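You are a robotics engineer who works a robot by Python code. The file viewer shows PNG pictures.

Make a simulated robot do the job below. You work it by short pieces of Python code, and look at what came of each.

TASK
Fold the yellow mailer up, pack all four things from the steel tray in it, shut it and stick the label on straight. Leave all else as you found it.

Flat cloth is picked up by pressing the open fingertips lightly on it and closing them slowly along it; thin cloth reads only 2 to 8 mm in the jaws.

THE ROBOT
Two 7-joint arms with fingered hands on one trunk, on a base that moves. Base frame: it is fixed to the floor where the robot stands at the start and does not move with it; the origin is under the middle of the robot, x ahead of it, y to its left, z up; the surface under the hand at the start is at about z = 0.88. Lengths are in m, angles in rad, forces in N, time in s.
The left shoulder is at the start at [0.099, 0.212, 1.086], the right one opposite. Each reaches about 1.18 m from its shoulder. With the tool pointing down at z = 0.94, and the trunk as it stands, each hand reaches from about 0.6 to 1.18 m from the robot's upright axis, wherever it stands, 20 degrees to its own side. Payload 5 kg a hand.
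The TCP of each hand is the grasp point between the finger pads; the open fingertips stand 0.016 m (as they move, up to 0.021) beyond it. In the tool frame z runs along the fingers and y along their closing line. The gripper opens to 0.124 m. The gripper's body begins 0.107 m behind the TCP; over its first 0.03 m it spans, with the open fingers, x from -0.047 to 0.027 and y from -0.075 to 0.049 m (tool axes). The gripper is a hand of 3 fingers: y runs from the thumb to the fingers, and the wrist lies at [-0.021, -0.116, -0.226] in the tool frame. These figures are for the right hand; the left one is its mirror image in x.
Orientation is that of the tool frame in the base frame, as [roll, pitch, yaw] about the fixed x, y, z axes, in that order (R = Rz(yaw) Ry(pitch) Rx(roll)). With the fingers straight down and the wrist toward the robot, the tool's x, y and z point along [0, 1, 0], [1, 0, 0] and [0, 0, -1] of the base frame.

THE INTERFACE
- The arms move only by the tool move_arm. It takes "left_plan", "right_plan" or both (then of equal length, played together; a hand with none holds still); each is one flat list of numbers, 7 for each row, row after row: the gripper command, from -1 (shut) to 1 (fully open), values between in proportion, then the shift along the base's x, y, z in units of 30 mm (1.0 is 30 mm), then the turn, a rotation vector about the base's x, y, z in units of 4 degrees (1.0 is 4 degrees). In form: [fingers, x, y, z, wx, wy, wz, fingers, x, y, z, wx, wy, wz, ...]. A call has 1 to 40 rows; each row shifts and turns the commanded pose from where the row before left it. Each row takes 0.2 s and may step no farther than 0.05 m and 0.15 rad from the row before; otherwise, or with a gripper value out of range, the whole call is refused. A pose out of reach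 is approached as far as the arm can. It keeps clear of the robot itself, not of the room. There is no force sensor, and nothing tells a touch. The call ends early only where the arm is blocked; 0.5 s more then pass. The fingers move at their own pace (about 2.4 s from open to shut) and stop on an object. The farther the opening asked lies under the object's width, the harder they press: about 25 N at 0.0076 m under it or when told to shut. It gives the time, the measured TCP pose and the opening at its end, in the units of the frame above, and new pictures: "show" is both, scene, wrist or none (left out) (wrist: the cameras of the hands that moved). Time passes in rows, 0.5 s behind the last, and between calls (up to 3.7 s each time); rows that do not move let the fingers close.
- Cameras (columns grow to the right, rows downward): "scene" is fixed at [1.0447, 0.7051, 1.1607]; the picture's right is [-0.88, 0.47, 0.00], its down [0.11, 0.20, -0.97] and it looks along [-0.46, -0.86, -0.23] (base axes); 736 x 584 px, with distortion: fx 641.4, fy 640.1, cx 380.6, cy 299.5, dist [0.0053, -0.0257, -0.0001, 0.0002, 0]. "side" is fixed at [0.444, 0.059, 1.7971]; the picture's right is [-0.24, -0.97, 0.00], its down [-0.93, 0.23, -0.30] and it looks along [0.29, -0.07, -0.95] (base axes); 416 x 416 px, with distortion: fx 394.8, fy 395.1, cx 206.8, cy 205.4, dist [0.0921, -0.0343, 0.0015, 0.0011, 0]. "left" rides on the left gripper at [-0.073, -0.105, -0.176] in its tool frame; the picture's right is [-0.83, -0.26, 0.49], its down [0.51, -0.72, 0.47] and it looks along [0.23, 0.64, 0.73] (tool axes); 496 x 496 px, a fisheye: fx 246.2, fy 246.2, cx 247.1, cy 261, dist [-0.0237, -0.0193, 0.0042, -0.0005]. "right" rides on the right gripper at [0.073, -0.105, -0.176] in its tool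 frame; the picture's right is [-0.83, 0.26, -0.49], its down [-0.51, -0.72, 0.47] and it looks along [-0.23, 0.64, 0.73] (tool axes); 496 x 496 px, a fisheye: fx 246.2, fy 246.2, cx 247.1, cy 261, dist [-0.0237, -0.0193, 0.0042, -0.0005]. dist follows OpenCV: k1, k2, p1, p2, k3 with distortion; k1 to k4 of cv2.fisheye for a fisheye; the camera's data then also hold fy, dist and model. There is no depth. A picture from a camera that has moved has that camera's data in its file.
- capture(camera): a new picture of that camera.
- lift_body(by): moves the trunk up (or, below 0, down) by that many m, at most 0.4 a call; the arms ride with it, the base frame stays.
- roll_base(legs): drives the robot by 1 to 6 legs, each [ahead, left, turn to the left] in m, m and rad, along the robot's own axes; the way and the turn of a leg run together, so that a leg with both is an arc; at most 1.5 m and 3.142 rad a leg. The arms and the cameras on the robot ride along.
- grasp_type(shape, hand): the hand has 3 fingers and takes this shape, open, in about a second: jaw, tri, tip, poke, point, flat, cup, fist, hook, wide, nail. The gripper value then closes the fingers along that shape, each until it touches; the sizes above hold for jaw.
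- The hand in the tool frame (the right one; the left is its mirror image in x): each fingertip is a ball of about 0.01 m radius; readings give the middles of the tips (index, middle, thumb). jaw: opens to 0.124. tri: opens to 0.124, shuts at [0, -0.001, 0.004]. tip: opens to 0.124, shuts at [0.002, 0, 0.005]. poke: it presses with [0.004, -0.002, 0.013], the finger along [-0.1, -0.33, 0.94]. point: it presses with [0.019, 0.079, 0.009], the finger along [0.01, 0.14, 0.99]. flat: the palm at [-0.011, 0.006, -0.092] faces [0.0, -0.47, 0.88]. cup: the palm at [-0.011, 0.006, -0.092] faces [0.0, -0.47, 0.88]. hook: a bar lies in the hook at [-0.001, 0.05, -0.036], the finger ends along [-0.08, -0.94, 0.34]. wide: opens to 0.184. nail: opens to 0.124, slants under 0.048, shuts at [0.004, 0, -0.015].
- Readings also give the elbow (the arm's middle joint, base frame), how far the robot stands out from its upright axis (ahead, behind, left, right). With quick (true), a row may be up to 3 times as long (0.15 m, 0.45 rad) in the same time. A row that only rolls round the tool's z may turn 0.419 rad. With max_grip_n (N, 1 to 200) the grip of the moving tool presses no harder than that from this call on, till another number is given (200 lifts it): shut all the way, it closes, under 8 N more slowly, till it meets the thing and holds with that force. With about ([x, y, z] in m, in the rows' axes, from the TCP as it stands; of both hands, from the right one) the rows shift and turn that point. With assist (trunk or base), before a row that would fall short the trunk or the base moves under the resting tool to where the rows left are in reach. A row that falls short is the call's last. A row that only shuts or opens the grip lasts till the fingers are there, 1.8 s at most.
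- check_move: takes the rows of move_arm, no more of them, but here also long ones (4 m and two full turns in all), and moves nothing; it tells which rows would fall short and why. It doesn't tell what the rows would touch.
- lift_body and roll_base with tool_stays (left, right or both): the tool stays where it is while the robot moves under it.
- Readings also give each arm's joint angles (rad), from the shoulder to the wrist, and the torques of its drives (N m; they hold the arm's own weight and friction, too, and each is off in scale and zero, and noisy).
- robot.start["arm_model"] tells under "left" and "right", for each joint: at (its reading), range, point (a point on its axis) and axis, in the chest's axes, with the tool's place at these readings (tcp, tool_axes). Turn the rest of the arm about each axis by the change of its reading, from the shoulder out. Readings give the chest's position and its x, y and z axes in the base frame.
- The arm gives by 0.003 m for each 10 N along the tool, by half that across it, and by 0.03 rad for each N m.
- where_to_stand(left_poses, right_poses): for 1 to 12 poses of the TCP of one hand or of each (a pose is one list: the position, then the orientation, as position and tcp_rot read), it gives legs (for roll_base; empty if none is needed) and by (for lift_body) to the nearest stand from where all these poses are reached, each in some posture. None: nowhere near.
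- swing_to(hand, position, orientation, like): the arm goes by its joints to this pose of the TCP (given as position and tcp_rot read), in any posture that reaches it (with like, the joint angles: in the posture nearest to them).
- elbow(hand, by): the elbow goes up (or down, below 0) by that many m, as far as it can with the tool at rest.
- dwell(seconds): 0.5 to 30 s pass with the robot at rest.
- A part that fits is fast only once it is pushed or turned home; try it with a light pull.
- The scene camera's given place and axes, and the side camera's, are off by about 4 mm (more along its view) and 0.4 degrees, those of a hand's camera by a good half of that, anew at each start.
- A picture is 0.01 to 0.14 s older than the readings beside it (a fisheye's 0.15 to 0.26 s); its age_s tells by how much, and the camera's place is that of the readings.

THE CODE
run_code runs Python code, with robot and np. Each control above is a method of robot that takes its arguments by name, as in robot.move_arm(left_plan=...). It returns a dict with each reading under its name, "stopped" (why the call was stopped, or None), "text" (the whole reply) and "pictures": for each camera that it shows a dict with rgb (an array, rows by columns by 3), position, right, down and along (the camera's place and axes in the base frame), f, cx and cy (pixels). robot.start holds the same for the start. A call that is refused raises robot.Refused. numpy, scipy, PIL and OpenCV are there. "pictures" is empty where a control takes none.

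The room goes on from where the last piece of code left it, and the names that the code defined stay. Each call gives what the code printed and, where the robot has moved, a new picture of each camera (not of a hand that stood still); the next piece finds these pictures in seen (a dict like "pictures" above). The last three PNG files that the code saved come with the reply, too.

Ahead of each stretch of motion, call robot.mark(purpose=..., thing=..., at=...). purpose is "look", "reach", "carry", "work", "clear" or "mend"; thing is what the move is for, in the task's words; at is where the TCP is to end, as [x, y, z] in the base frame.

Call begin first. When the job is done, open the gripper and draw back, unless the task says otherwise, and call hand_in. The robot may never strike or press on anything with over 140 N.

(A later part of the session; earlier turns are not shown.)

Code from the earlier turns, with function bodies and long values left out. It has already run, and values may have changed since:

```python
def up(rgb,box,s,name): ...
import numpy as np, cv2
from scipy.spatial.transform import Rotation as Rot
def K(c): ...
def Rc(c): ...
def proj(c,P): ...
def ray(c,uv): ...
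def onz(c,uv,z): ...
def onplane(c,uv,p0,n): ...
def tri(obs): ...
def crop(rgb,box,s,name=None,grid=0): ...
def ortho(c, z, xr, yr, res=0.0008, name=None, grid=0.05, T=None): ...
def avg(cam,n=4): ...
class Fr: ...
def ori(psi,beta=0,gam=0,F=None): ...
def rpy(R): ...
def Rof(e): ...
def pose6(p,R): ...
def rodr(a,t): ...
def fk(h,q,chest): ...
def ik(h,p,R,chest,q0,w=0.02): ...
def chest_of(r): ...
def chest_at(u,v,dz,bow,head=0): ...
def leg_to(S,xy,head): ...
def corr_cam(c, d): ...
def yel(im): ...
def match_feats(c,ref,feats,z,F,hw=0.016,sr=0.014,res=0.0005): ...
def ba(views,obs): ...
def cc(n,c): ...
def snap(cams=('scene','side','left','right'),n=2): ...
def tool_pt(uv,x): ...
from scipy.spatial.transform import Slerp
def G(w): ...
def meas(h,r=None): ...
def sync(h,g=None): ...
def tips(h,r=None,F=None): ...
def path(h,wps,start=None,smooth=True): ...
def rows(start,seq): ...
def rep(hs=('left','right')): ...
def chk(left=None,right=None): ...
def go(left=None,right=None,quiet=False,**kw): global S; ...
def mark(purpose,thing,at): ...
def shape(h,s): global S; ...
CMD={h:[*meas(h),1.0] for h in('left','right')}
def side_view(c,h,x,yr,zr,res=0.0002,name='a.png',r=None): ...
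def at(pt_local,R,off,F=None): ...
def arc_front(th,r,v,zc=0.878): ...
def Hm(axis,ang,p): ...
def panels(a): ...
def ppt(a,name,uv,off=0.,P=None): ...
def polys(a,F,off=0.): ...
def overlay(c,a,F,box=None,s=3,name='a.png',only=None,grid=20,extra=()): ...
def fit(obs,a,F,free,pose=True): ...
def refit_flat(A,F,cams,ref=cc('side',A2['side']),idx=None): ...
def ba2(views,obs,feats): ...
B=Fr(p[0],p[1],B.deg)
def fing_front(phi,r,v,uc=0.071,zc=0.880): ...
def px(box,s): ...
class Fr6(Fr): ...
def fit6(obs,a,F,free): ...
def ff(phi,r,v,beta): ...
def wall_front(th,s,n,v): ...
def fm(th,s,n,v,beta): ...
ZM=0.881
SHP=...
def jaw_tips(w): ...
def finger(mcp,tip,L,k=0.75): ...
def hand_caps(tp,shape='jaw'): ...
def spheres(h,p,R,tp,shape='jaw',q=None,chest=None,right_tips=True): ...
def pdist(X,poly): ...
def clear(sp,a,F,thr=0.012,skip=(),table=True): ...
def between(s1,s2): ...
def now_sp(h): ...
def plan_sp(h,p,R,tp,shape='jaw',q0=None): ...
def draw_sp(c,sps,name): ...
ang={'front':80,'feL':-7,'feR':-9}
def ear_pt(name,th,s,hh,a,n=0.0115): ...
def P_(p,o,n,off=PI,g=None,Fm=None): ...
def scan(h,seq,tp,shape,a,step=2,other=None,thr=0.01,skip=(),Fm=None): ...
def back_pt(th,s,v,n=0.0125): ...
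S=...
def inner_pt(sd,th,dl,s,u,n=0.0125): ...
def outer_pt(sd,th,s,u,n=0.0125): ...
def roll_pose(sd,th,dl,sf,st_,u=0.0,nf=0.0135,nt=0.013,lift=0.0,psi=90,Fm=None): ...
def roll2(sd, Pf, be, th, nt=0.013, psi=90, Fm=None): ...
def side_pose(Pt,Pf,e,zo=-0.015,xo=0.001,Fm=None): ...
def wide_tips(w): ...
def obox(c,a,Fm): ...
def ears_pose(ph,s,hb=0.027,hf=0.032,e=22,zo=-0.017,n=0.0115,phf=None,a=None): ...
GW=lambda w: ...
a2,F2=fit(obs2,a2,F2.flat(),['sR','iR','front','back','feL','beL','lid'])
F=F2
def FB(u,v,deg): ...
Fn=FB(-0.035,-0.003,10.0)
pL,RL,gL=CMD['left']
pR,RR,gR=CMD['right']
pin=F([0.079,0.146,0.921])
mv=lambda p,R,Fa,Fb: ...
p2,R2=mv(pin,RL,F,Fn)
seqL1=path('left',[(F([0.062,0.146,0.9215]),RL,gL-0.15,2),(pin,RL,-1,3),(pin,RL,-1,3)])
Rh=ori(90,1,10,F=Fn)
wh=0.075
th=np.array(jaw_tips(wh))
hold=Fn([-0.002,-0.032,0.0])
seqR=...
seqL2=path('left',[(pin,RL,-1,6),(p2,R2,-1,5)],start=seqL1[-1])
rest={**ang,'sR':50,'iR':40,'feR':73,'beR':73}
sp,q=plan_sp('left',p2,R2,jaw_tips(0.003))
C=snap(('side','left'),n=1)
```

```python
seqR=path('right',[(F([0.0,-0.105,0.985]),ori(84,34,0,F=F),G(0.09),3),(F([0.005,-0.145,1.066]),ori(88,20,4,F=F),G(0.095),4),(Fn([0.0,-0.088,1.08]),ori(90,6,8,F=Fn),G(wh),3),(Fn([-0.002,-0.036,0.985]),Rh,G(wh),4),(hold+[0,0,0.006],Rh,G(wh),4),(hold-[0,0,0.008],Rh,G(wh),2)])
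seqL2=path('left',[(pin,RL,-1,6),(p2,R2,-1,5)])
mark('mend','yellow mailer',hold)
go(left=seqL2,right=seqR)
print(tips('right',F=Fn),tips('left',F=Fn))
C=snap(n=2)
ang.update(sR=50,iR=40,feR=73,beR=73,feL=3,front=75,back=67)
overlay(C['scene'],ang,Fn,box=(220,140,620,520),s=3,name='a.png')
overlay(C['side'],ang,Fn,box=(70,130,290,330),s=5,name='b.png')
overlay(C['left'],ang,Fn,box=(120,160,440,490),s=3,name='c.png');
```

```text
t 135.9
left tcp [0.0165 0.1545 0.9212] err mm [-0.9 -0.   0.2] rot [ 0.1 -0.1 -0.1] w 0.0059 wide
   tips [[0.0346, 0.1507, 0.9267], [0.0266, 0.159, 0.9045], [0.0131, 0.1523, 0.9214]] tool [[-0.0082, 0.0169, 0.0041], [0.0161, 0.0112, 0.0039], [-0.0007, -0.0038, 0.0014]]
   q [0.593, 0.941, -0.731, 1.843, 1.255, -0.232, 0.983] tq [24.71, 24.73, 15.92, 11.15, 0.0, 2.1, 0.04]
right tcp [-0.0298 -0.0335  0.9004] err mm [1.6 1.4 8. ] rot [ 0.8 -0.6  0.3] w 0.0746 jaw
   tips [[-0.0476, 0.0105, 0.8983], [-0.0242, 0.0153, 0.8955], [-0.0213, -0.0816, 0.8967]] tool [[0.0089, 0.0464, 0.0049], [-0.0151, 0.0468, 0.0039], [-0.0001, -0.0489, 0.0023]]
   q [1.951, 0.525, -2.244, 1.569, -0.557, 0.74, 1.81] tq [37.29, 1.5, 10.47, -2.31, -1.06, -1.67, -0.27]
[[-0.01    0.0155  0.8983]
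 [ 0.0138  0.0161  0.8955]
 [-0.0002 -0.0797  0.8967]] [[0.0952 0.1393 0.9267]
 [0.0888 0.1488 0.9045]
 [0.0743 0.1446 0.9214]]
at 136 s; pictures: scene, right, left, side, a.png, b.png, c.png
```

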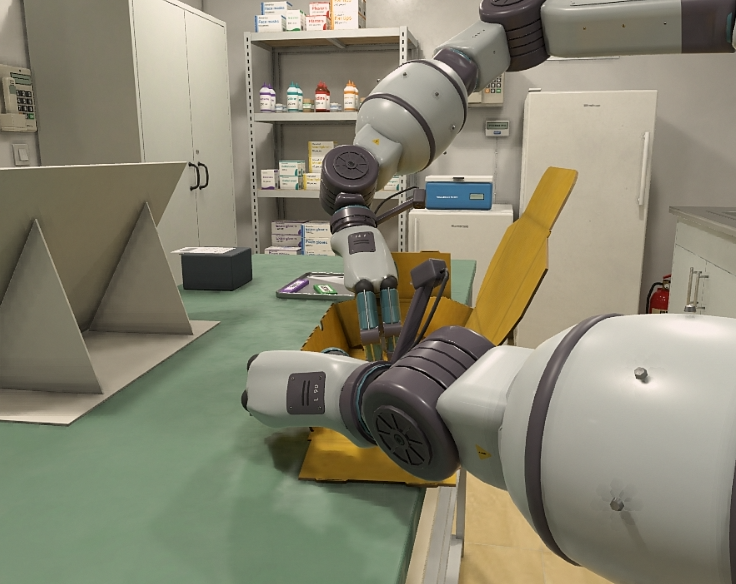

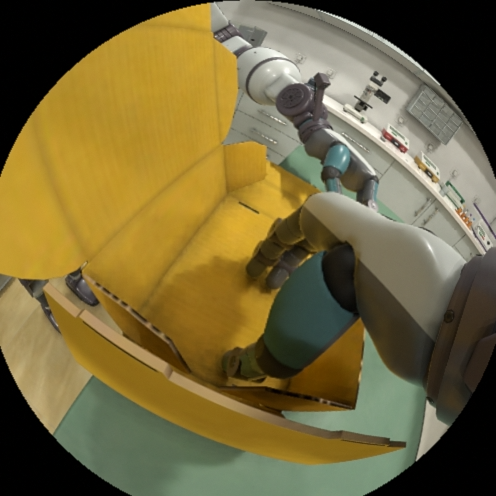

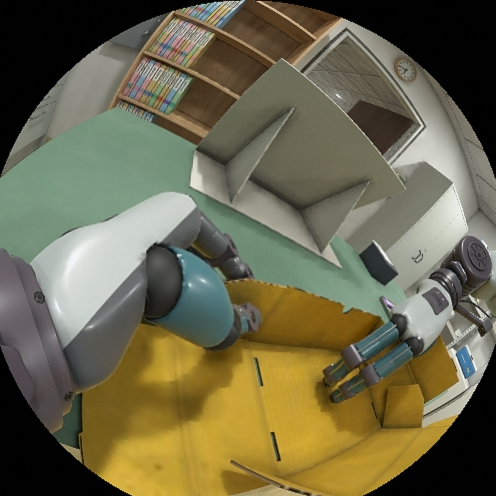

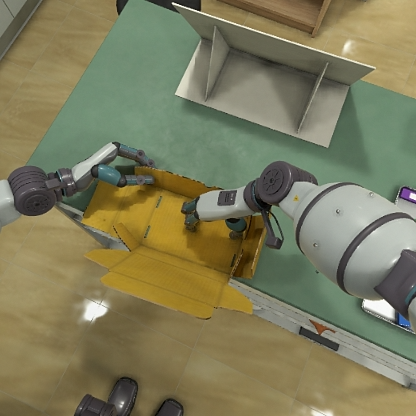

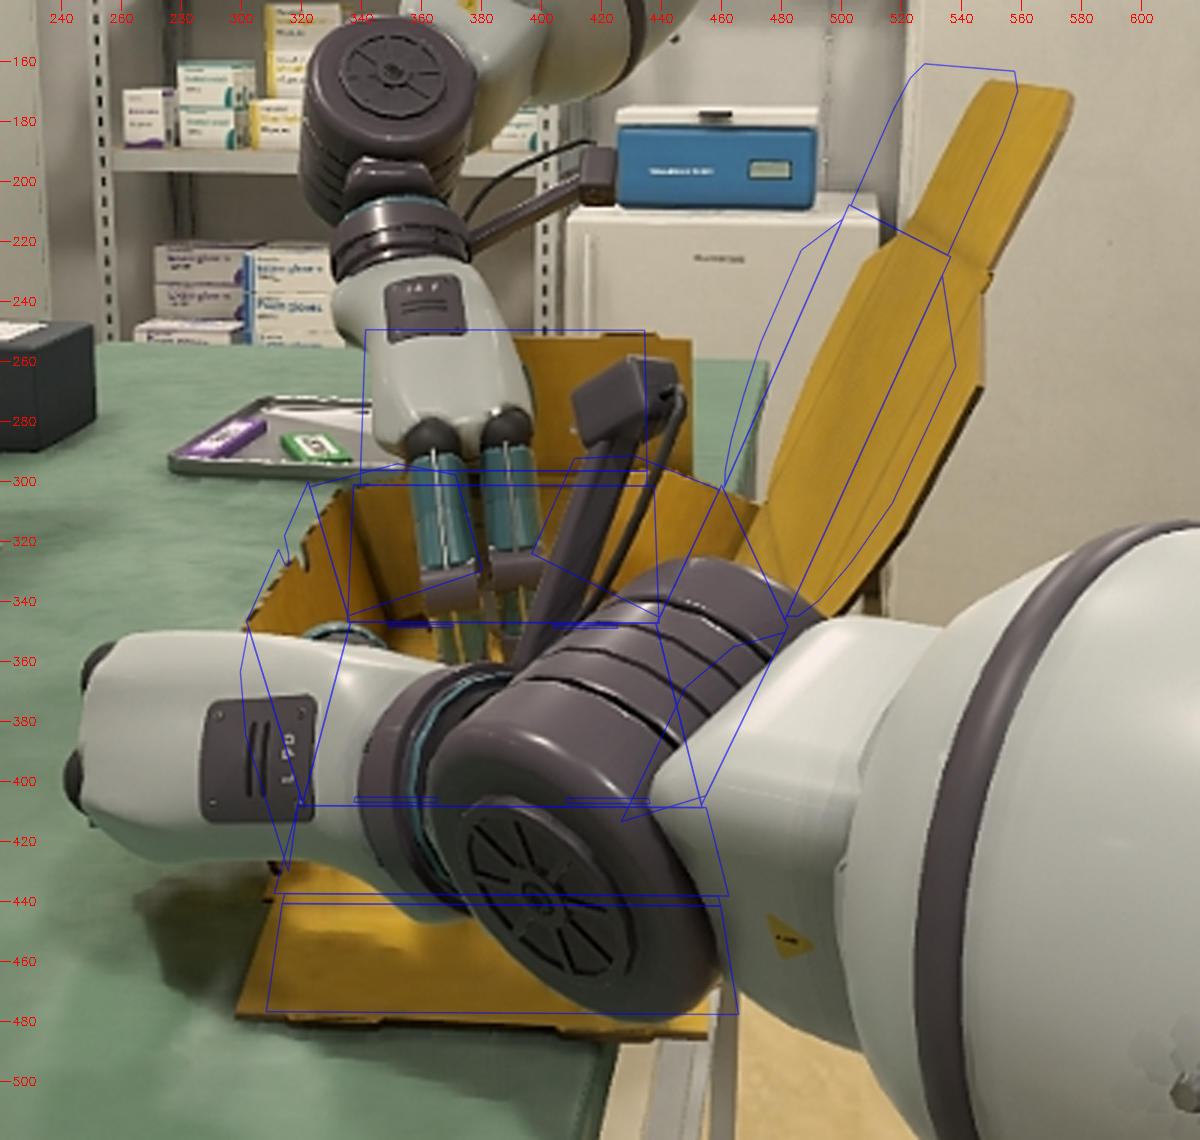

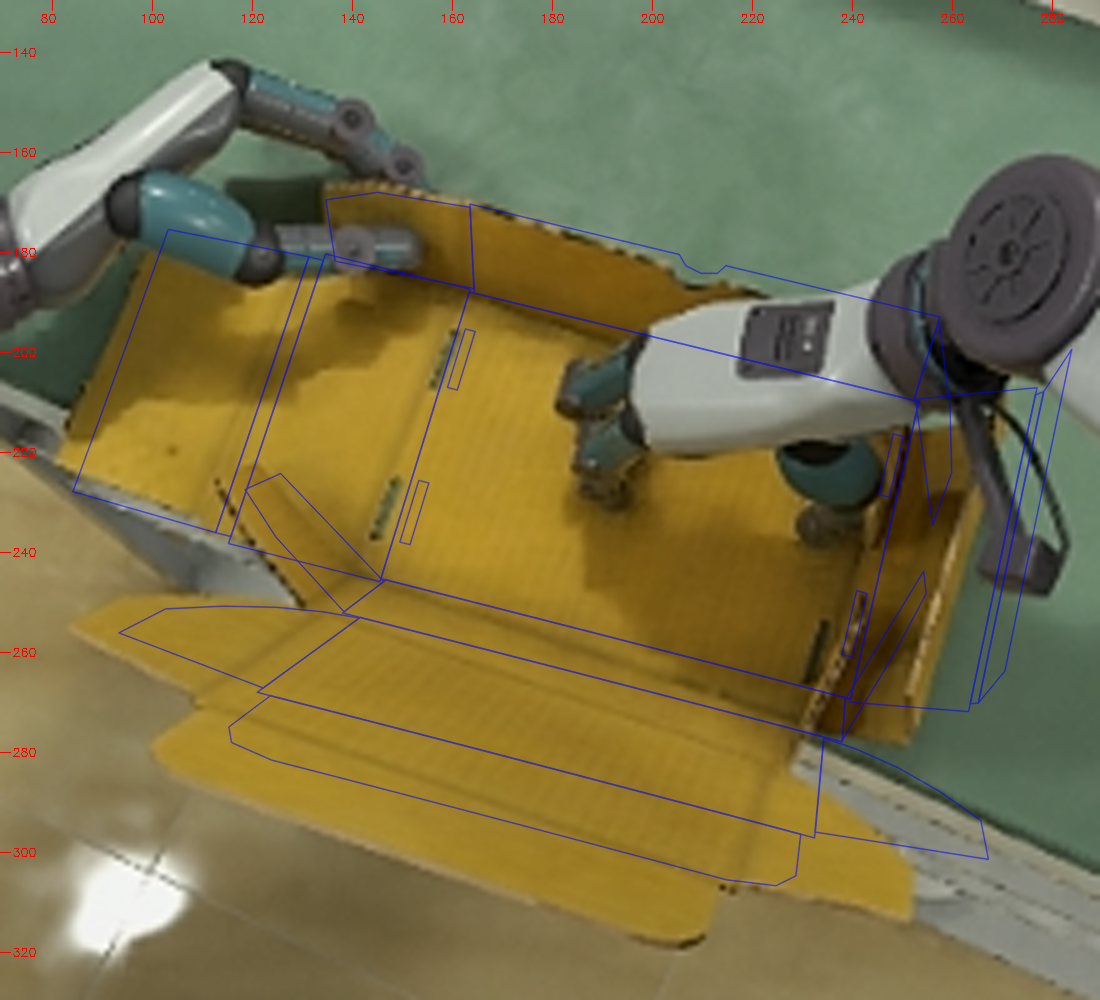

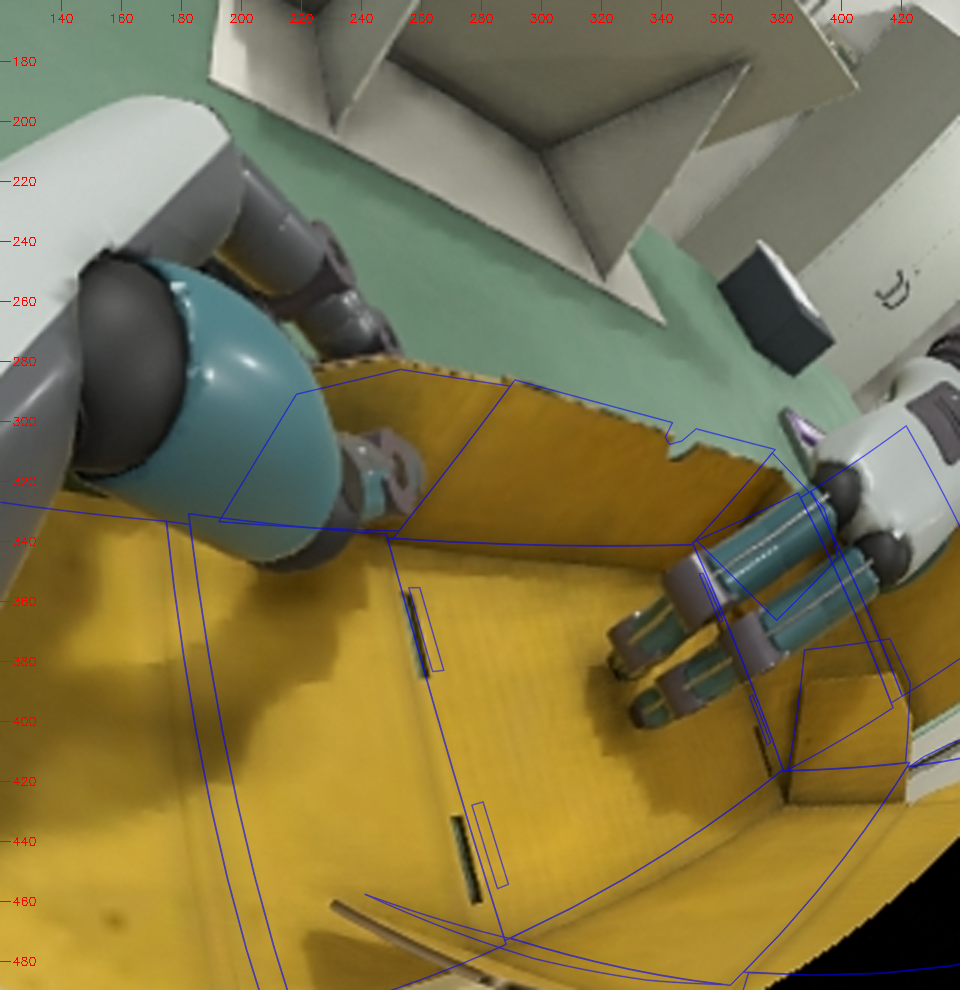

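```python
pb=px((70,130),5); pc=px((120,160),3); ps=px((220,140),3)
cr=C['right']
obs=[(C['side'],'iL',(-0.0695,0.267),pb(57,459)),(C['side'],'base',(0.0395,0.1075),pb(444,360)),(C['side'],'base',(-0.0395,0.1075),pb(386,508)),(C['side'],'base',(-0.0395,-0.1075),pb(816,652)),
(C['side'],'feL',(0.128,0.181),pb(322,184)),(C['side'],'back',(-0.1495,0.111),pb(304,607)),(C['side'],'dR',(-0.263,-0.167),pb(912,919)),(C['side'],'dL',(-0.263,0.167),pb(70,629)),(C['side'],'beL',(-0.130,0.181),pb(216,481)),
(C['side'],'iR',(-0.0695,-0.267),pb(908,722)),(C['side'],'sR',(-0.0755,-0.188),pb(908,742)),(C['side'],'back',(-0.1495,-0.111),pb(791,768)),
(C['left'],'base',(-0.0395,0.1075),pc(467,859)),(C['left'],'base',(0.0395,0.1075),pc(416,634)),(C['left'],'front',(0.1365,0),pc(676,460)),(C['left'],'beL',(-0.078,0.181),pc(333,905)),(C['left'],'beR',(-0.078,-0.181),pc(802,680)),
(C['scene'],'iL',(0.0685,0.267),ps(236,1016)),(C['scene'],'iL',(-0.0695,0.267),ps(707,1034)),(C['scene'],'iR',(-0.0695,-0.267),ps(691,339)),(C['scene'],'dL',(-0.263,0.167),ps(983,386)),(C['scene'],'front',(0.1365,0),ps(304,571)),(C['scene'],'front',(0.147,-0.111),ps(340,493)),
(cr,'front',(0.147,-0.111),np.array([355.,408])),(cr,'feR',(0.142,-0.155),np.array([284.,410])),(cr,'iR',(0.0685,-0.267),np.array([406.,445]))]
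a2,F2=fit(obs,ang,Fn,['sR','iR','front','back','feL','beL','lid','beR','feR'])
print(tips('right',F=F2),tips('left',F=F2))
for p in((-0.074,0.1135),(-0.074,-0.1135),(-0.0695,0.267),(-0.042,0)): print(p,B.inv(F2([*p,ZM])))
overlay(C['side'],a2,F2,s=5,name='b.png');overlay(cr,a2,F2,box=(20,120,440,490),s=3,name='c.png');
```

```text
res [-0.7  1.3  0.9 -0.2  0.9  0.2  1.1 -0.2  0.7  0.4  0.1  1.4  1.2  0.4 -0.2  0.7 -0.2  0.5  0.8 -5.5  1.5  0.2  0.5  2.  -0.5 -0.4 -0.7 -0.2  1.6  3.  -2.5
 -2.  -0.  -0.1 -1.2  0.2  0.7  0.8 -0.7 -1.5 -0.4  0.   5.2 -2.1  4.5 -4.1 -8.4 -0.7  8.8  0.4 -0.4  0. ]
{'sR': np.float64(54.9), 'iR': np.float64(46.0), 'front': np.float64(79.2), 'back': np.float64(64.2), 'feL': np.float64(-3.1), 'beL': np.float64(32.0), 'lid': np.float64(1.9), 'beR': np.float64(91.6), 'feR': np.float64(72.6)} pose in B [-0.0453  0.004   0.    ] 6.02
[[-0.0015  0.0067  0.8983]
 [ 0.0222  0.009   0.8955]
 [ 0.0149 -0.0876  0.8967]] [[0.0948 0.1375 0.9267]
 [0.0878 0.1466 0.9045]
 [0.0736 0.1413 0.9214]]
(-0.074, 0.1135) [-0.1308  0.1091  0.881 ]
(-0.074, -0.1135) [-0.107  -0.1166  0.881 ]
(-0.0695, 0.267) [-0.1425  0.2623  0.881 ]
(-0.042, 0) [-0.0871 -0.0004  0.881 ]
at 136 s; pictures: b.png, c.png
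```

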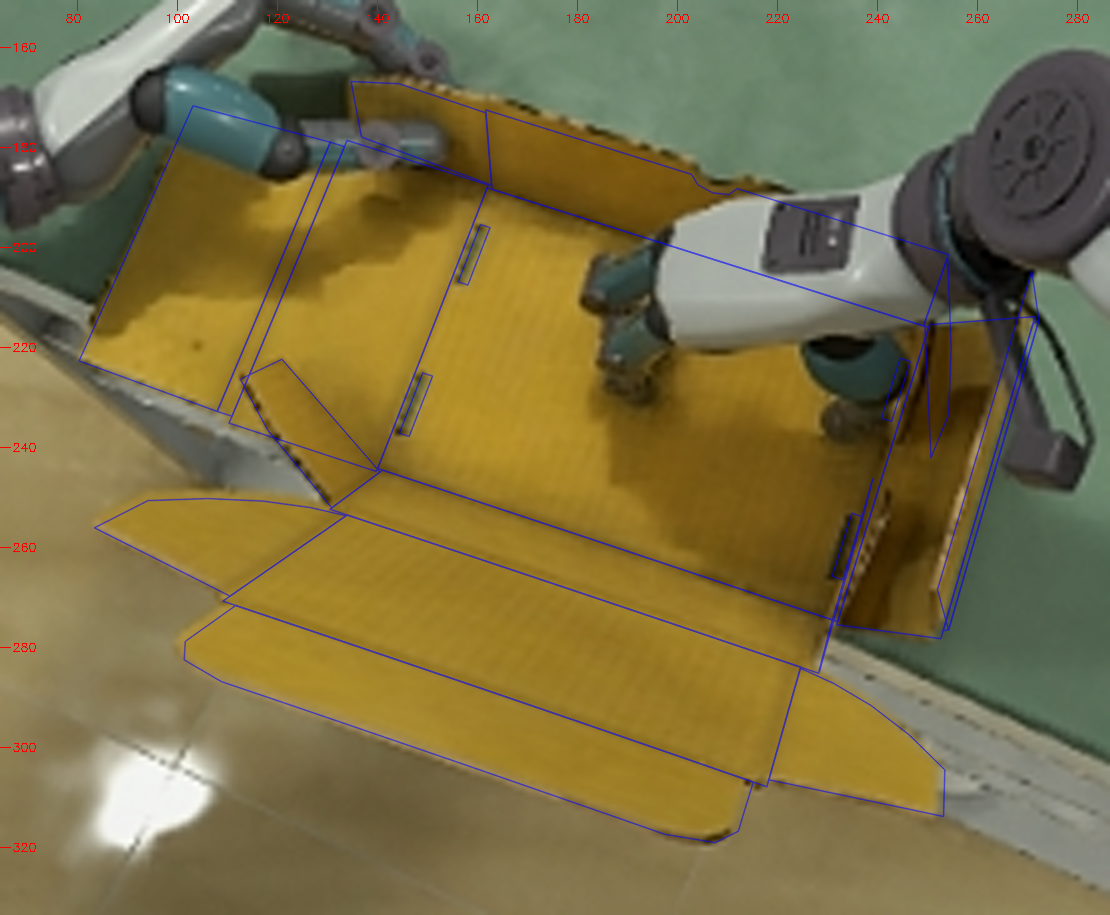

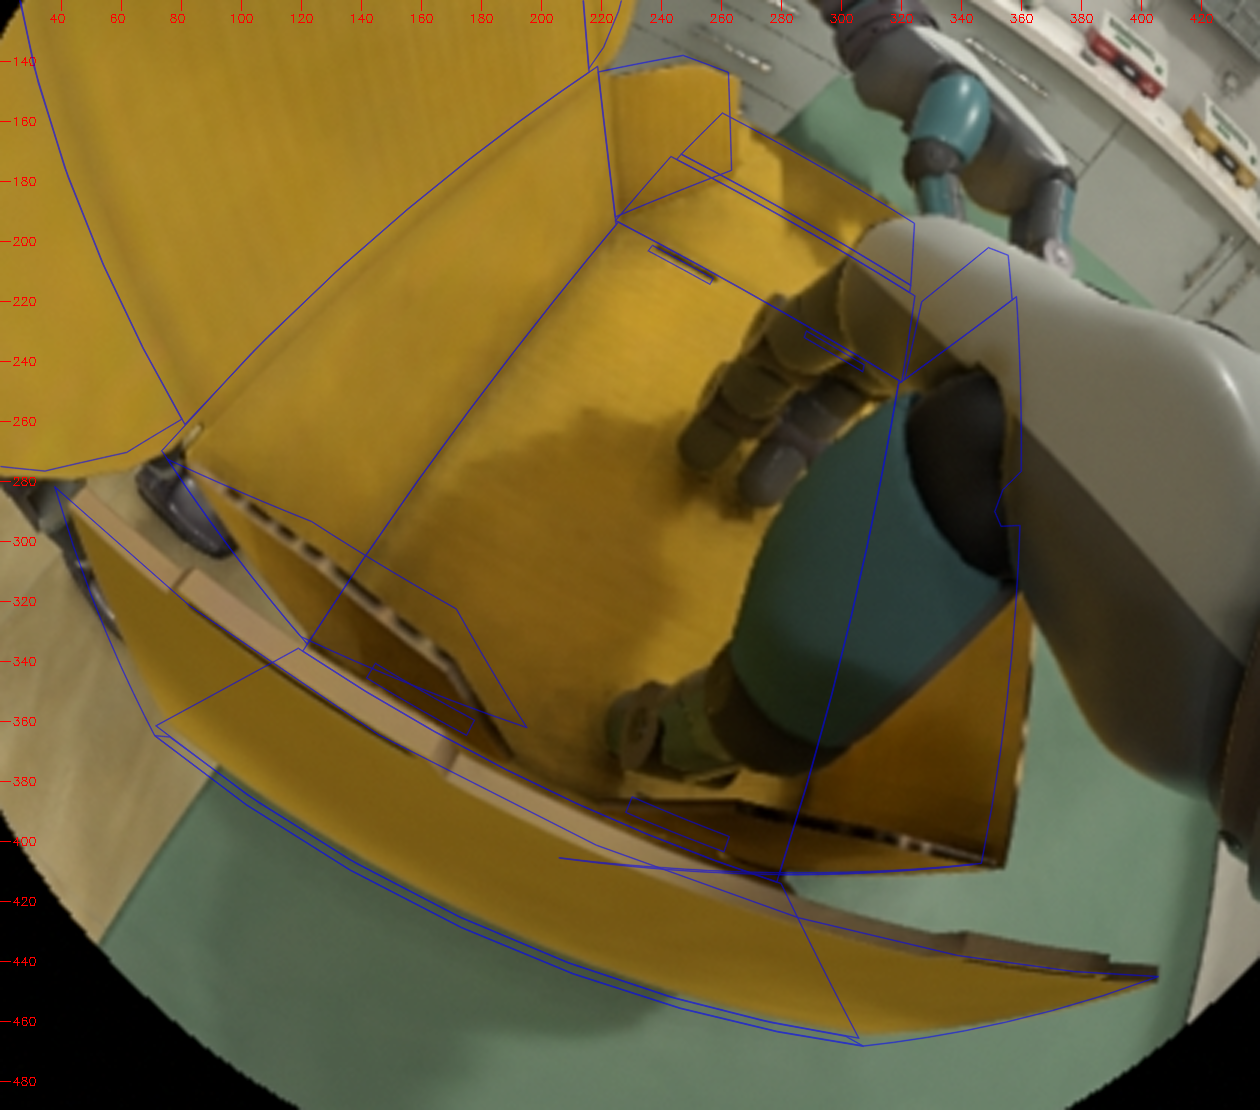

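```python
F=F2; ang.update(a2); ang.update(beR=80,feR=80,front=76,feL=0)
PL=np.array([-0.019,0.078,0.0])
def PLp(p,o,n,g=None): return P_(np.array(p,float),o,n,off=PL,g=g)
pL,RL,gL=CMD['left']
Re=ori(-78,22,0,F=F); print(np.degrees(Rot.from_matrix(Re@RL.T).magnitude()))
mid=Slerp([0,1],Rot.from_matrix([RL,Re]))
st=PLp([0.115,0.19,0.985],(-78,22,0),5,g=1)
seqA=path('left',[(pL,RL,GW(0.03),2),(F([0.08,0.20,0.945]),mid(0.1).as_matrix(),GW(0.06),3),(F([0.088,0.25,0.975]),mid(0.55).as_matrix(),GW(0.06),5),(st[0],st[1],GW(0.06),5)])
chk(left=seqA)
other=now_sp('right')
q=S['left_joint angles']
for i,s in enumerate(seqA):
    sp,q=plan_sp('left',s[0],s[1],jaw_tips((s[2]+1)*0.092),'jaw',q); c=clear(sp,ang,F,thr=0.008)
    if c: print(i,c)
print(q.round(2))
ths=[0,20,45,70,95,120,135,148]; ss=np.interp(ths,[0,148],[0.056,0.047])
af={**ang,'front':74}
wf=[PLp(ear_pt('feL',-14,0.058,0.046,af),(-78,22,0),3)]+[PLp(ear_pt('feL',t,s,0.042,{**ang,'front':np.interp(t,[0,60,148],[78,78,68])}),(-80,22,0),2 if i else 1) for i,(t,s) in enumerate(zip(ths,ss))]
seqF=path('left',wf,start=(st[0],st[1],1))
def aF(i): return {**ang,'feL':np.interp(i,np.cumsum([w[3] for w in wf])-1,[0]+ths)}
q=S['left_joint angles']
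def scanq(h,seq,tp,shp,a,q,other=None,thr=0.008,step=1,Fm=None,skip=()):
    for i in list(range(0,len(seq)-1,step))+[len(seq)-1]:
        s=seq[i]; t=tp if tp is not None else jaw_tips((s[2]+1)*0.062)
        sp,q=plan_sp(h,s[0],s[1],t,shp,q); aa=a(i) if callable(a) else a
        c=clear(sp,aa,Fm or F,thr=thr,skip=skip); b=between(sp,other) if other is not None else None
        if c or (b and b[2]<20): print(i,c,b if b and b[2]<20 else '')
    print('end q',q.round(2),'elbow',F.inv(fk(h,q,chest_of(S))[2][3])); return q
for s in seqA[::3]: q=ik('left',s[0],s[1],chest_of(S),q)[0]
q=scanq('left',seqF,SHP['point'],'point',aF,q,other)
thb=[32,55,80,105,125,138,147]; sb=np.interp(thb,[32,147],[0.055,0.048])
ab={**ang,'feL':76,'front':70}
wb=[PLp(ear_pt('feL',110,0.05,0.042,ab,n=0.014),(-80,22,0),2),PLp([0.025,0.155,0.93],(-80,22,0),2),PLp([-0.02,0.198,0.925],(-80,24,0),3),PLp([-0.068,0.198,0.922],(-80,25,0),2),PLp(ear_pt('beL',18,0.060,0.036,ang),(-80,25,0),2)]+[PLp(ear_pt('beL',t,s,0.035,{**ang,'back':np.interp(t,[0,60,148],[67,67,60])}),(-82,np.interp(t,[32,147],[25,18]),0),2 if i else 1) for i,(t,s) in enumerate(zip(thb,sb))]
seqB=path('left',wb,start=seqF[-1])
def aB(i): return {**ab,'back':np.interp(i,[10,22],[65,60]),'feL':np.interp(i,[-1,1,3],[148,110,76]),'beL':np.interp(i,np.cumsum([w[3] for w in wb])-1,[32]*5+thb)}
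q=scanq('left',seqB,SHP['point'],'point',aB,q,other)
```

```text
94.83797217367885
check: every row is in reach
left fingertips at the last pose, as now bent (base frame): [[0.896, 0.177, 0.958], [0.92, 0.173, 0.956], [0.91, 0.193, 0.953]]
0 {'idx3/feL': -1, 'mid3/feL': 4}
1 {'idx3/feL': 6}
[ 0.81  0.84 -0.47  1.54  1.84 -1.17 -1.11]
3 {'idx2/feL': -4, 'idx3/feL': -4} 
4 {'idx2/feL': -4, 'idx3/feL': -4} 
5 {'idx3/feL': -4, 'idx2/feL': -3} 
6 {'idx3/feL': -3, 'idx2/feL': -2} 
7 {'idx3/feL': -3, 'idx2/feL': -2} 
8 {'idx3/feL': -3, 'idx2/feL': -1} 
9 {'idx3/feL': -3, 'idx2/feL': 0} 
10 {'idx3/feL': -3, 'idx2/feL': 2} 
11 {'idx3/feL': -3, 'idx2/feL': 2} 
12 {'idx3/feL': -4, 'idx2/feL': 2} 
13 {'idx3/feL': -4, 'idx2/feL': 2} 
14 {'idx3/feL': -5, 'idx2/feL': 1} 
15 {'idx3/feL': -5, 'idx2/feL': 0} 
16 {'idx3/feL': -7, 'idx2/feL': -2} 
17 {'idx3/feL': -6, 'idx2/feL': -1} 
end q [ 0.72  0.75 -0.53  1.7   1.68 -1.05 -1.  ] elbow [-0.3347  0.5577  1.0284]
0 {'idx3/feL': -5, 'idx2/feL': 1} 
1 {'idx3/feL': 0, 'idx2/feL': 6} 
10 {'idx2/beL': 5, 'idx3/beL': 6} 
11 {'idx2/beL': -11, 'idx3/beL': -10} 
12 {'idx2/beL': -10, 'idx3/beL': -9} 
13 {'idx2/beL': -7, 'idx3/beL': -6} 
14 {'idx2/beL': -4, 'idx3/beL': -3} 
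15 {'idx3/beL': -3, 'idx2/beL': -1} 
16 {'idx3/beL': -3, 'idx2/beL': 1} 
17 {'idx3/beL': -2, 'idx2/beL': 4} 
18 {'idx3/beL': -2, 'idx2/beL': 6} 
19 {'idx3/beL': -1} 
20 {'idx3/beL': -1} 
21 {'idx3/beL': -1} 
22 {'idx3/beL': -1} 
23 {'idx3/beL': 0} 
end q [ 0.54  0.89 -0.51  2.    1.58 -0.99 -0.85] elbow [-0.4002  0.6101  1.0448]
at 136 s; pictures: scene, side
```

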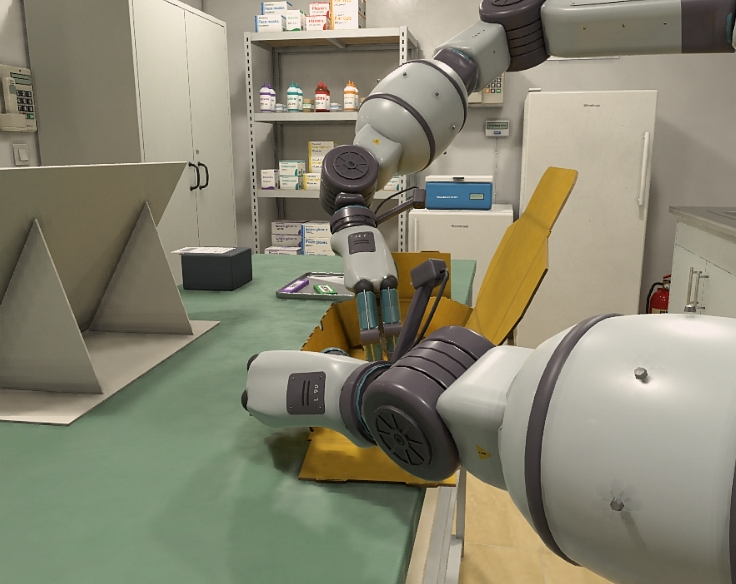

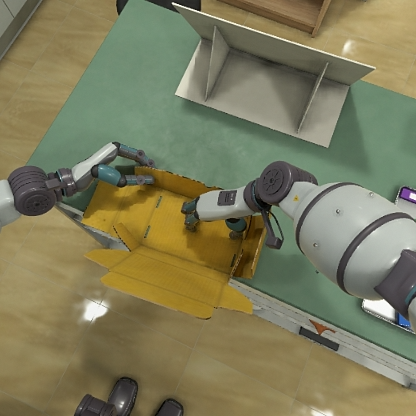

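```python
of=(-80,22,-13)
st=PLp([0.115,0.185,0.98],of,5,g=1); mid=Slerp([0,1],Rot.from_matrix([RL,st[1]]))
seqA=path('left',[(pL,RL,GW(0.04),3),(F([0.08,0.20,0.945]),mid(0.1).as_matrix(),GW(0.06),3),(F([0.095,0.25,0.975]),mid(0.55).as_matrix(),GW(0.06),5),(st[0],st[1],GW(0.06),5)])
ths=[0,20,45,70,95,120,135,147]; ss=np.interp(ths,[0,148],[0.055,0.047])
wf=[PLp(ear_pt('feL',-14,0.057,0.046,af),of,3)]+[PLp(ear_pt('feL',t,s,0.042,{**ang,'front':np.interp(t,[0,60,148],[78,78,68])}),of,2 if i else 1) for i,(t,s) in enumerate(zip(ths,ss))]
seqF=path('left',wf,start=(st[0],st[1],1))
q=S['left_joint angles']
for s in seqA[::3]: q=ik('left',s[0],s[1],chest_of(S),q)[0]
q=scanq('left',seqF,SHP['point'],'point',lambda i:{**aF(i),'front':np.interp(i,[3,9,17],[78,78,68])},q,other,step=2)
chk(left=seqA+seqF)
mark('reach','left front ear of the mailer',st[0])
go(left=seqA,quiet=True,max_grip_n=200)
shape('left','point')
mark('work','left front ear of the mailer',seqF[-1][0])
go(left=seqF); rep(('right',))
print(tips('left',F=F))
ang.update(feL=147,front=68)
C=snap(('side','left','scene'),n=1)
overlay(C['side'],ang,F,box=(70,130,290,330),s=5,name='b.png')
overlay(C['left'],ang,F,box=(100,120,440,460),s=3,name='c.png');
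```

```text
4 {'idx3/feL': -1, 'idx2/feL': 2} 
6 {'idx3/feL': -1, 'idx2/feL': 3} 
8 {'idx3/feL': -2, 'idx2/feL': 3} 
10 {'idx3/feL': -2, 'idx2/feL': 2} 
12 {'idx3/feL': -3, 'idx2/feL': 1} 
14 {'idx3/feL': -3, 'idx2/feL': 0} 
16 {'idx3/feL': -3, 'idx2/feL': 0} 
17 {'idx3/feL': 0, 'idx2/feL': 2} 
end q [ 0.8   0.68 -0.55  1.53  1.79 -1.25 -0.99] elbow [-0.3026  0.5292  1.0264]
check: every row is in reach
left fingertips at the last pose, as now bent (base frame): [[0.786, 0.112, 0.904], [0.809, 0.106, 0.897], [0.802, 0.127, 0.898]]
Traceback (most recent call last):
  File "code86", line 12, in <module>
    go(left=seqA,quiet=True,max_grip_n=200)
    ~~^^^^^^^^^^^^^^^^^^^^^^^^^^^^^^^^^^^^^
AssertionError: ('step too long', 8, np.float64(0.013394004935915782), np.float64(0.15180832405687328))
at 136 s; pictures: scene, side
```

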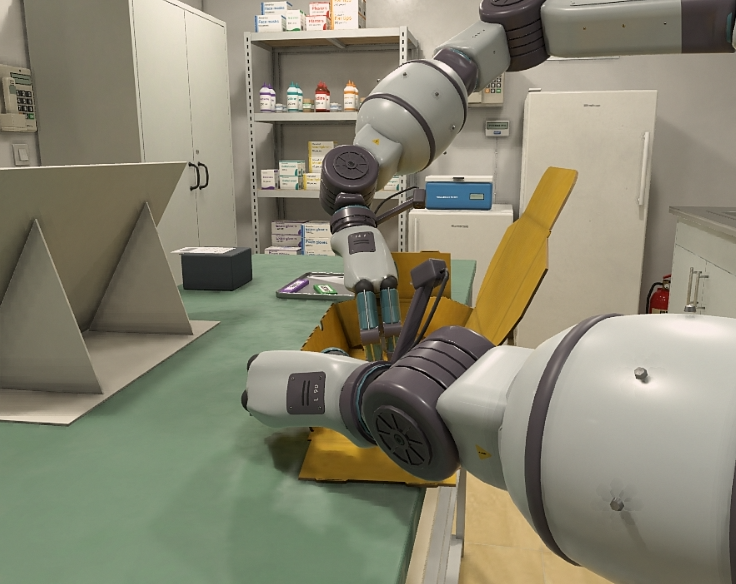

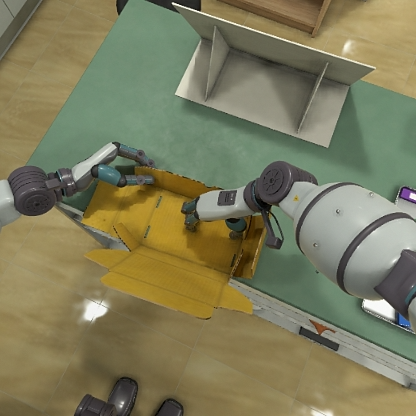

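```python
seqA=path('left',[(pL,RL,GW(0.04),3),(F([0.08,0.20,0.945]),mid(0.14).as_matrix(),GW(0.06),3),(F([0.095,0.25,0.975]),mid(0.56).as_matrix(),GW(0.06),5),(st[0],st[1],GW(0.06),6)])
rows(CMD['left'],seqA+seqF)
mark('reach','left front ear of the mailer',st[0])
go(left=seqA,quiet=True,max_grip_n=200)
shape('left','point')
mark('work','left front ear of the mailer',seqF[-1][0])
go(left=seqF); rep(('right',))
print(tips('left',F=F))
ang.update(feL=147,front=68)
C=snap(('side','left','scene'),n=1)
overlay(C['side'],ang,F,box=(70,130,290,330),s=5,name='b.png')
overlay(C['left'],ang,F,box=(100,120,440,460),s=3,name='c.png');
```

```text
t 147.5
left tcp [0.0011 0.1605 0.8999] err mm [-0.3  0.  -0. ] rot [ 0.1 -0.2 -0.1] w 0.1189 point
   tips [[0.0032, 0.0879, 0.9329], [0.0199, 0.1993, 0.9551], [-0.0084, 0.1364, 0.9475]] tool [[-0.0184, 0.0776, -0.0003], [0.014, -0.0092, -0.068], [-0.0234, 0.0369, -0.0321]]
   q [0.822, 0.707, -0.592, 1.531, 1.822, -1.223, -0.993] tq [32.96, 18.6, 14.71, 11.6, 1.41, 1.05, 0.38]
right tcp [-0.0296 -0.0324  0.8991] err mm [1.9 2.5 6.7] rot [ 0.4 -0.7  0.3] w 0.0729 jaw
   tips [[-0.0473, 0.0116, 0.8967], [-0.0239, 0.0163, 0.8939], [-0.0222, -0.0788, 0.8939]] tool [[0.0089, 0.0464, 0.0049], [-0.0151, 0.0468, 0.0039], [0.0004, -0.0471, 0.0043]]
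   q [1.957, 0.522, -2.25, 1.571, -0.56, 0.738, 1.819] tq [38.42, 2.44, 10.25, -1.41, -0.95, -1.13, -0.3]
[[0.0571 0.0784 0.9329]
 [0.0854 0.1873 0.9551]
 [0.0507 0.1277 0.9475]]
at 148 s; pictures: scene, left, side, b.png, c.png
```

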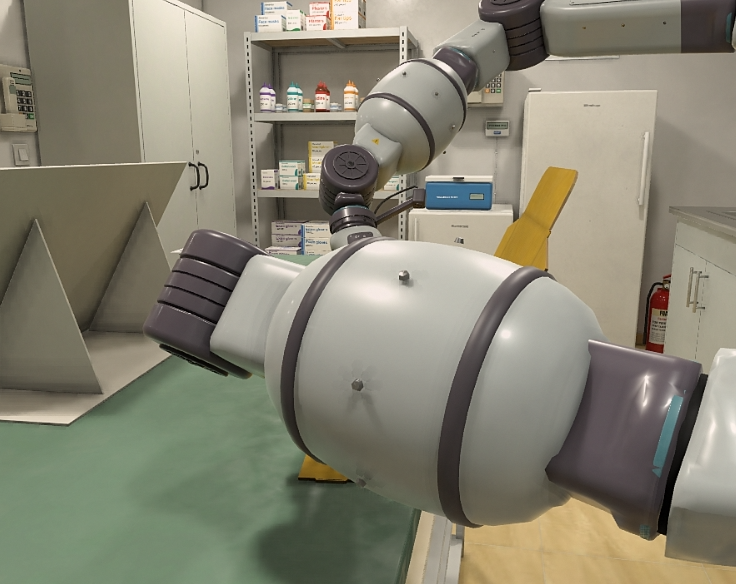

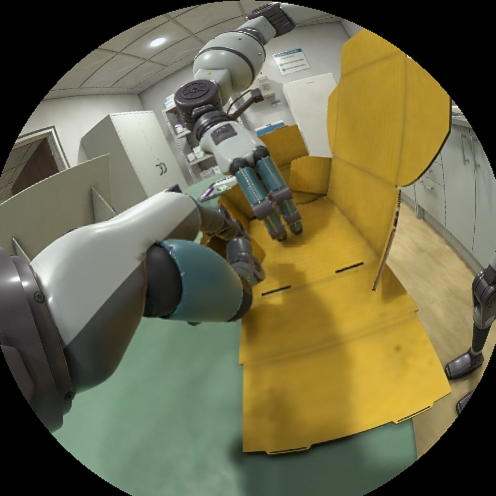

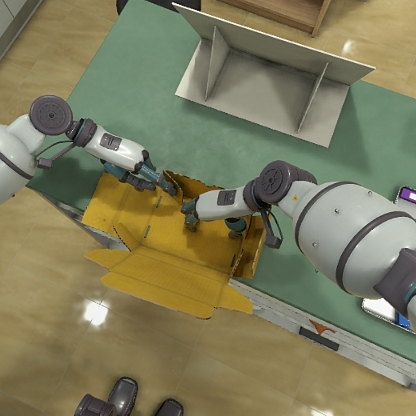

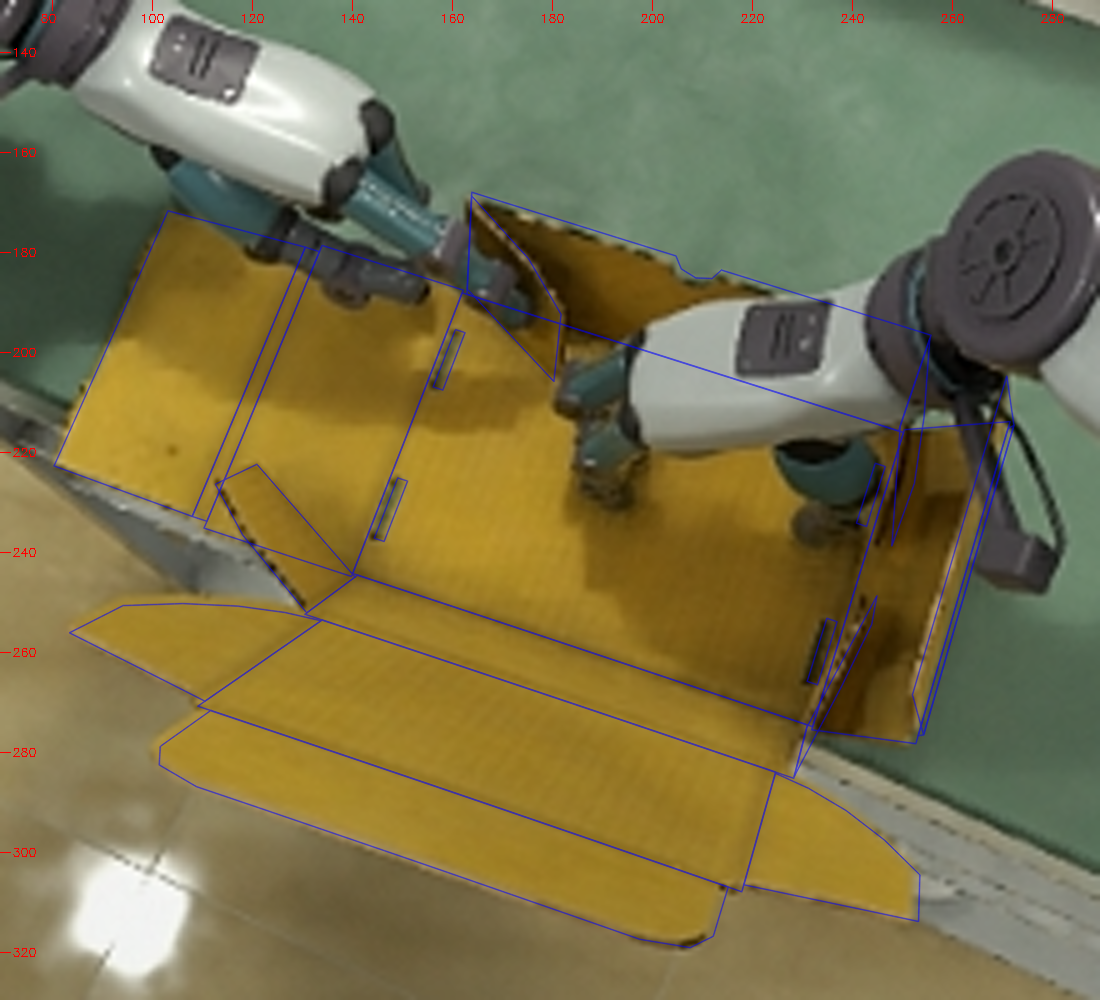

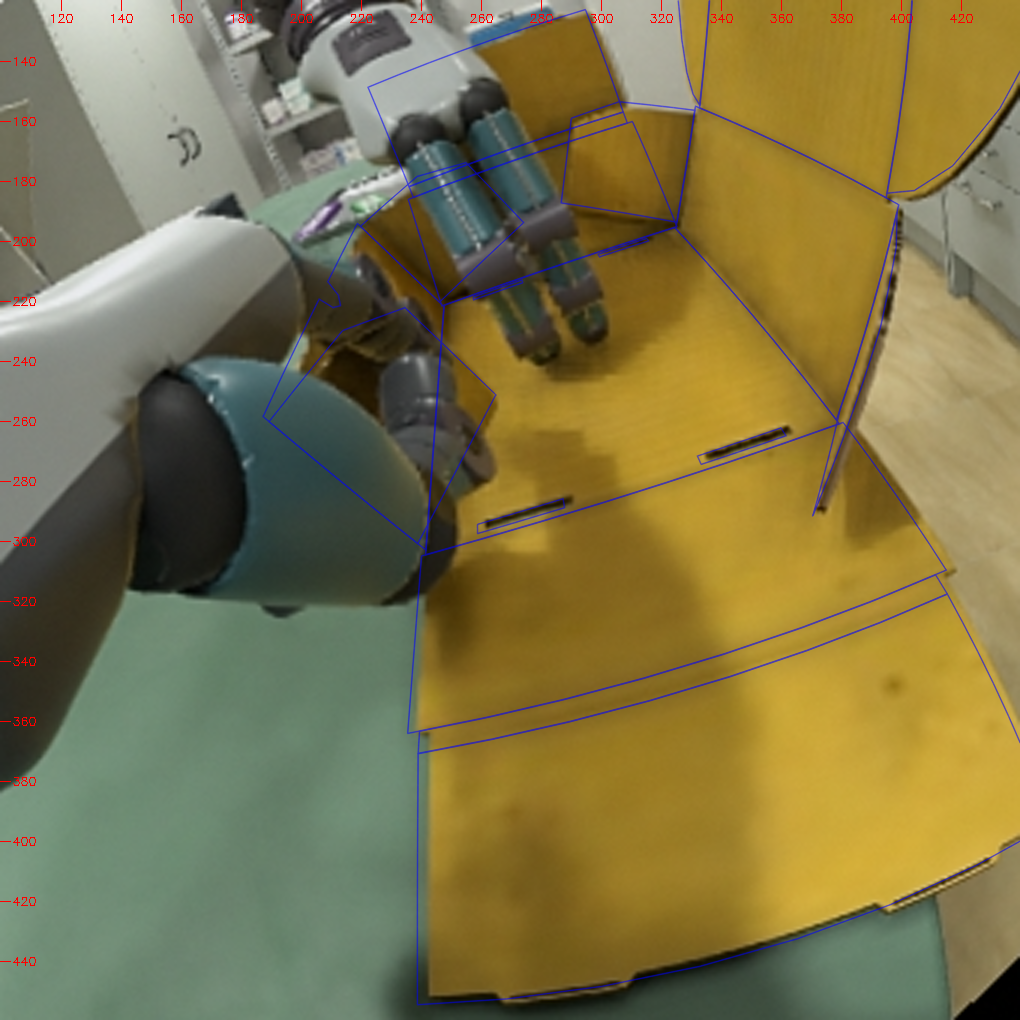

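```python
ang.update(front=70)
ab={**ang,'feL':80,'front':70}
thb=[32,55,80,105,125,138,147]; sb=np.interp(thb,[32,147],[0.053,0.048])
wb=[PLp(ear_pt('feL',110,0.049,0.042,ab,n=0.014),(-80,22,-11),2),PLp([0.028,0.155,0.93],(-80,22,-6),2),PLp([-0.02,0.200,0.925],(-80,24,0),3),PLp([-0.072,0.198,0.920],(-80,25,6),2),PLp(ear_pt('beL',12,0.058,0.038,ang),(-80,25,8),2)]+[PLp(ear_pt('beL',t,s,0.036,{**ang,'back':np.interp(t,[0,60,148],[67,67,60])}),(-82,np.interp(t,[32,147],[25,18]),np.interp(t,[32,147],[8,3])),2) for i,(t,s) in enumerate(zip(thb,sb))]
seqB=path('left',wb)
def aB(i): return {**ab,'back':np.interp(i,[12,23],[65,60]),'feL':np.interp(i,[-1,1,3],[148,110,80]),'beL':np.interp(i,np.cumsum([w[3] for w in wb])-1,[32]*5+thb)}
other=now_sp('right')
q=scanq('left',seqB,SHP['point'],'point',aB,S['left_joint angles'],other,thr=0.012)
chk(left=seqB)
# step A
a3={**ab,'beL':80,'back':62}
uA=-0.062
wA0=[PLp(ear_pt('beL',110,0.049,0.036,a3,n=0.014),(-82,20,3),2),PLp([-0.038,0.155,0.925],(-80,24,2),2),PLp([-0.07,0.23,0.925],(-68,38,0),4),PLp([-0.115,0.262,0.895],(-53,60,0),5),PLp([-0.10,0.240,0.862],(-45,72,0),4),PLp([uA,0.220,0.862],(-45,72,0),2)]
seqA0=path('left',wA0,start=seqB[-1])
q=scanq('left',seqA0,SHP['point'],'point',lambda i:{**a3,'beL':np.interp(i,[-1,1,3],[148,110,80])},q,other,thr=0.012)
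print(B.inv(F([uA,0.220,0.862])))
thA=[8,20,35,50,65,80,90]
wA=[PLp(inner_pt('L',t,0.3*t,np.interp(t,[0,90],[0.024,0.02]),np.interp(t,[0,90],[uA,-0.055])),(np.interp(t,[0,90],[-45,-74]),np.interp(t,[0,90],[72,50]),0),2) for t in thA]
seqA1=path('left',wA,start=seqA0[-1])
def aA(i):
    t=np.interp(i,np.r_[-1,np.cumsum([w[3] for w in wA])-1],[0]+thA); return {**a3,'sL':t,'iL':0.3*t}
q=scanq('left',seqA1,SHP['point'],'point',aA,q,other,thr=0.012)
```

```text
0 {'idx3/feL': -5, 'idx2/feL': -2} 
1 {'idx3/feL': 0, 'idx2/feL': 5} 
2 {'idx3/feL': 11} 
11 {'idx2/beL': 4, 'idx3/beL': 5} 
12 {'idx2/beL': -8, 'idx3/beL': -7} 
13 {'idx2/beL': -7, 'idx3/beL': -6} 
14 {'idx2/beL': -6, 'idx3/beL': -5} 
15 {'idx2/beL': -3, 'idx3/beL': -3} 
16 {'idx3/beL': -3, 'idx2/beL': -1} 
17 {'idx3/beL': -3, 'idx2/beL': 1} 
18 {'idx3/beL': -2, 'idx2/beL': 4} 
19 {'idx3/beL': -2, 'idx2/beL': 5} 
20 {'idx3/beL': -1, 'idx2/beL': 7} 
21 {'idx3/beL': -1, 'idx2/beL': 8} 
22 {'idx3/beL': -1, 'idx2/beL': 10} 
23 {'idx3/beL': -1, 'idx2/beL': 9} 
24 {'idx3/beL': 0, 'idx2/beL': 11} 
end q [ 0.53  0.91 -0.51  2.03  1.55 -0.94 -0.85] elbow [-0.4063  0.6171  1.0502]
check: every row is in reach
left fingertips at the last pose, as now bent (base frame): [[0.657, 0.128, 0.93], [0.727, 0.211, 0.97], [0.672, 0.175, 0.947]]
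0 {'idx3/beL': -5, 'idx2/beL': 4} 
1 {'idx3/beL': 0, 'idx2/beL': 7} 
2 {'idx3/beL': 11} 
17 {'idx3/iL': 6, 'idx2/iL': 9} 
18 {'idx2/iL': -6, 'idx3/iL': -5, 'idx1/iL': 11} 
end q [-0.03  0.21  0.22  1.58  2.39 -1.06 -2.07] elbow [-0.644   0.3805  0.8853]
[-0.1301  0.2163  0.862 ]
0 {'idx2/iL': -6, 'idx3/iL': -5, 'idx1/iL': 10} 
1 {'idx2/iL': -10, 'idx3/iL': -9, 'idx1/iL': 8} 
2 {'idx2/iL': -9, 'idx3/iL': -8, 'idx1/iL': 7} 
3 {'idx2/iL': -7, 'idx3/iL': -6, 'idx1/iL': 7} 
4 {'idx2/iL': -3, 'idx3/iL': -2, 'idx1/iL': 10} 
5 {'idx3/iL': -2, 'idx2/iL': 0} 
6 {'idx3/iL': -1, 'idx2/iL': 3} 
7 {'idx3/iL': -1, 'idx2/iL': 7} 
8 {'idx3/iL': 0, 'idx2/iL': 10} 
9 {'idx3/iL': 0} 
10 {'idx3/iL': 0} 
11 {'idx3/iL': 1} 
12 {'idx3/iL': -1} 
13 {'idx3/iL': 2} 
end q [ 0.19  0.7  -0.14  1.9   2.1  -0.9  -1.41] elbow [-0.5137  0.564   0.9688]
at 148 s; pictures: scene, side
```

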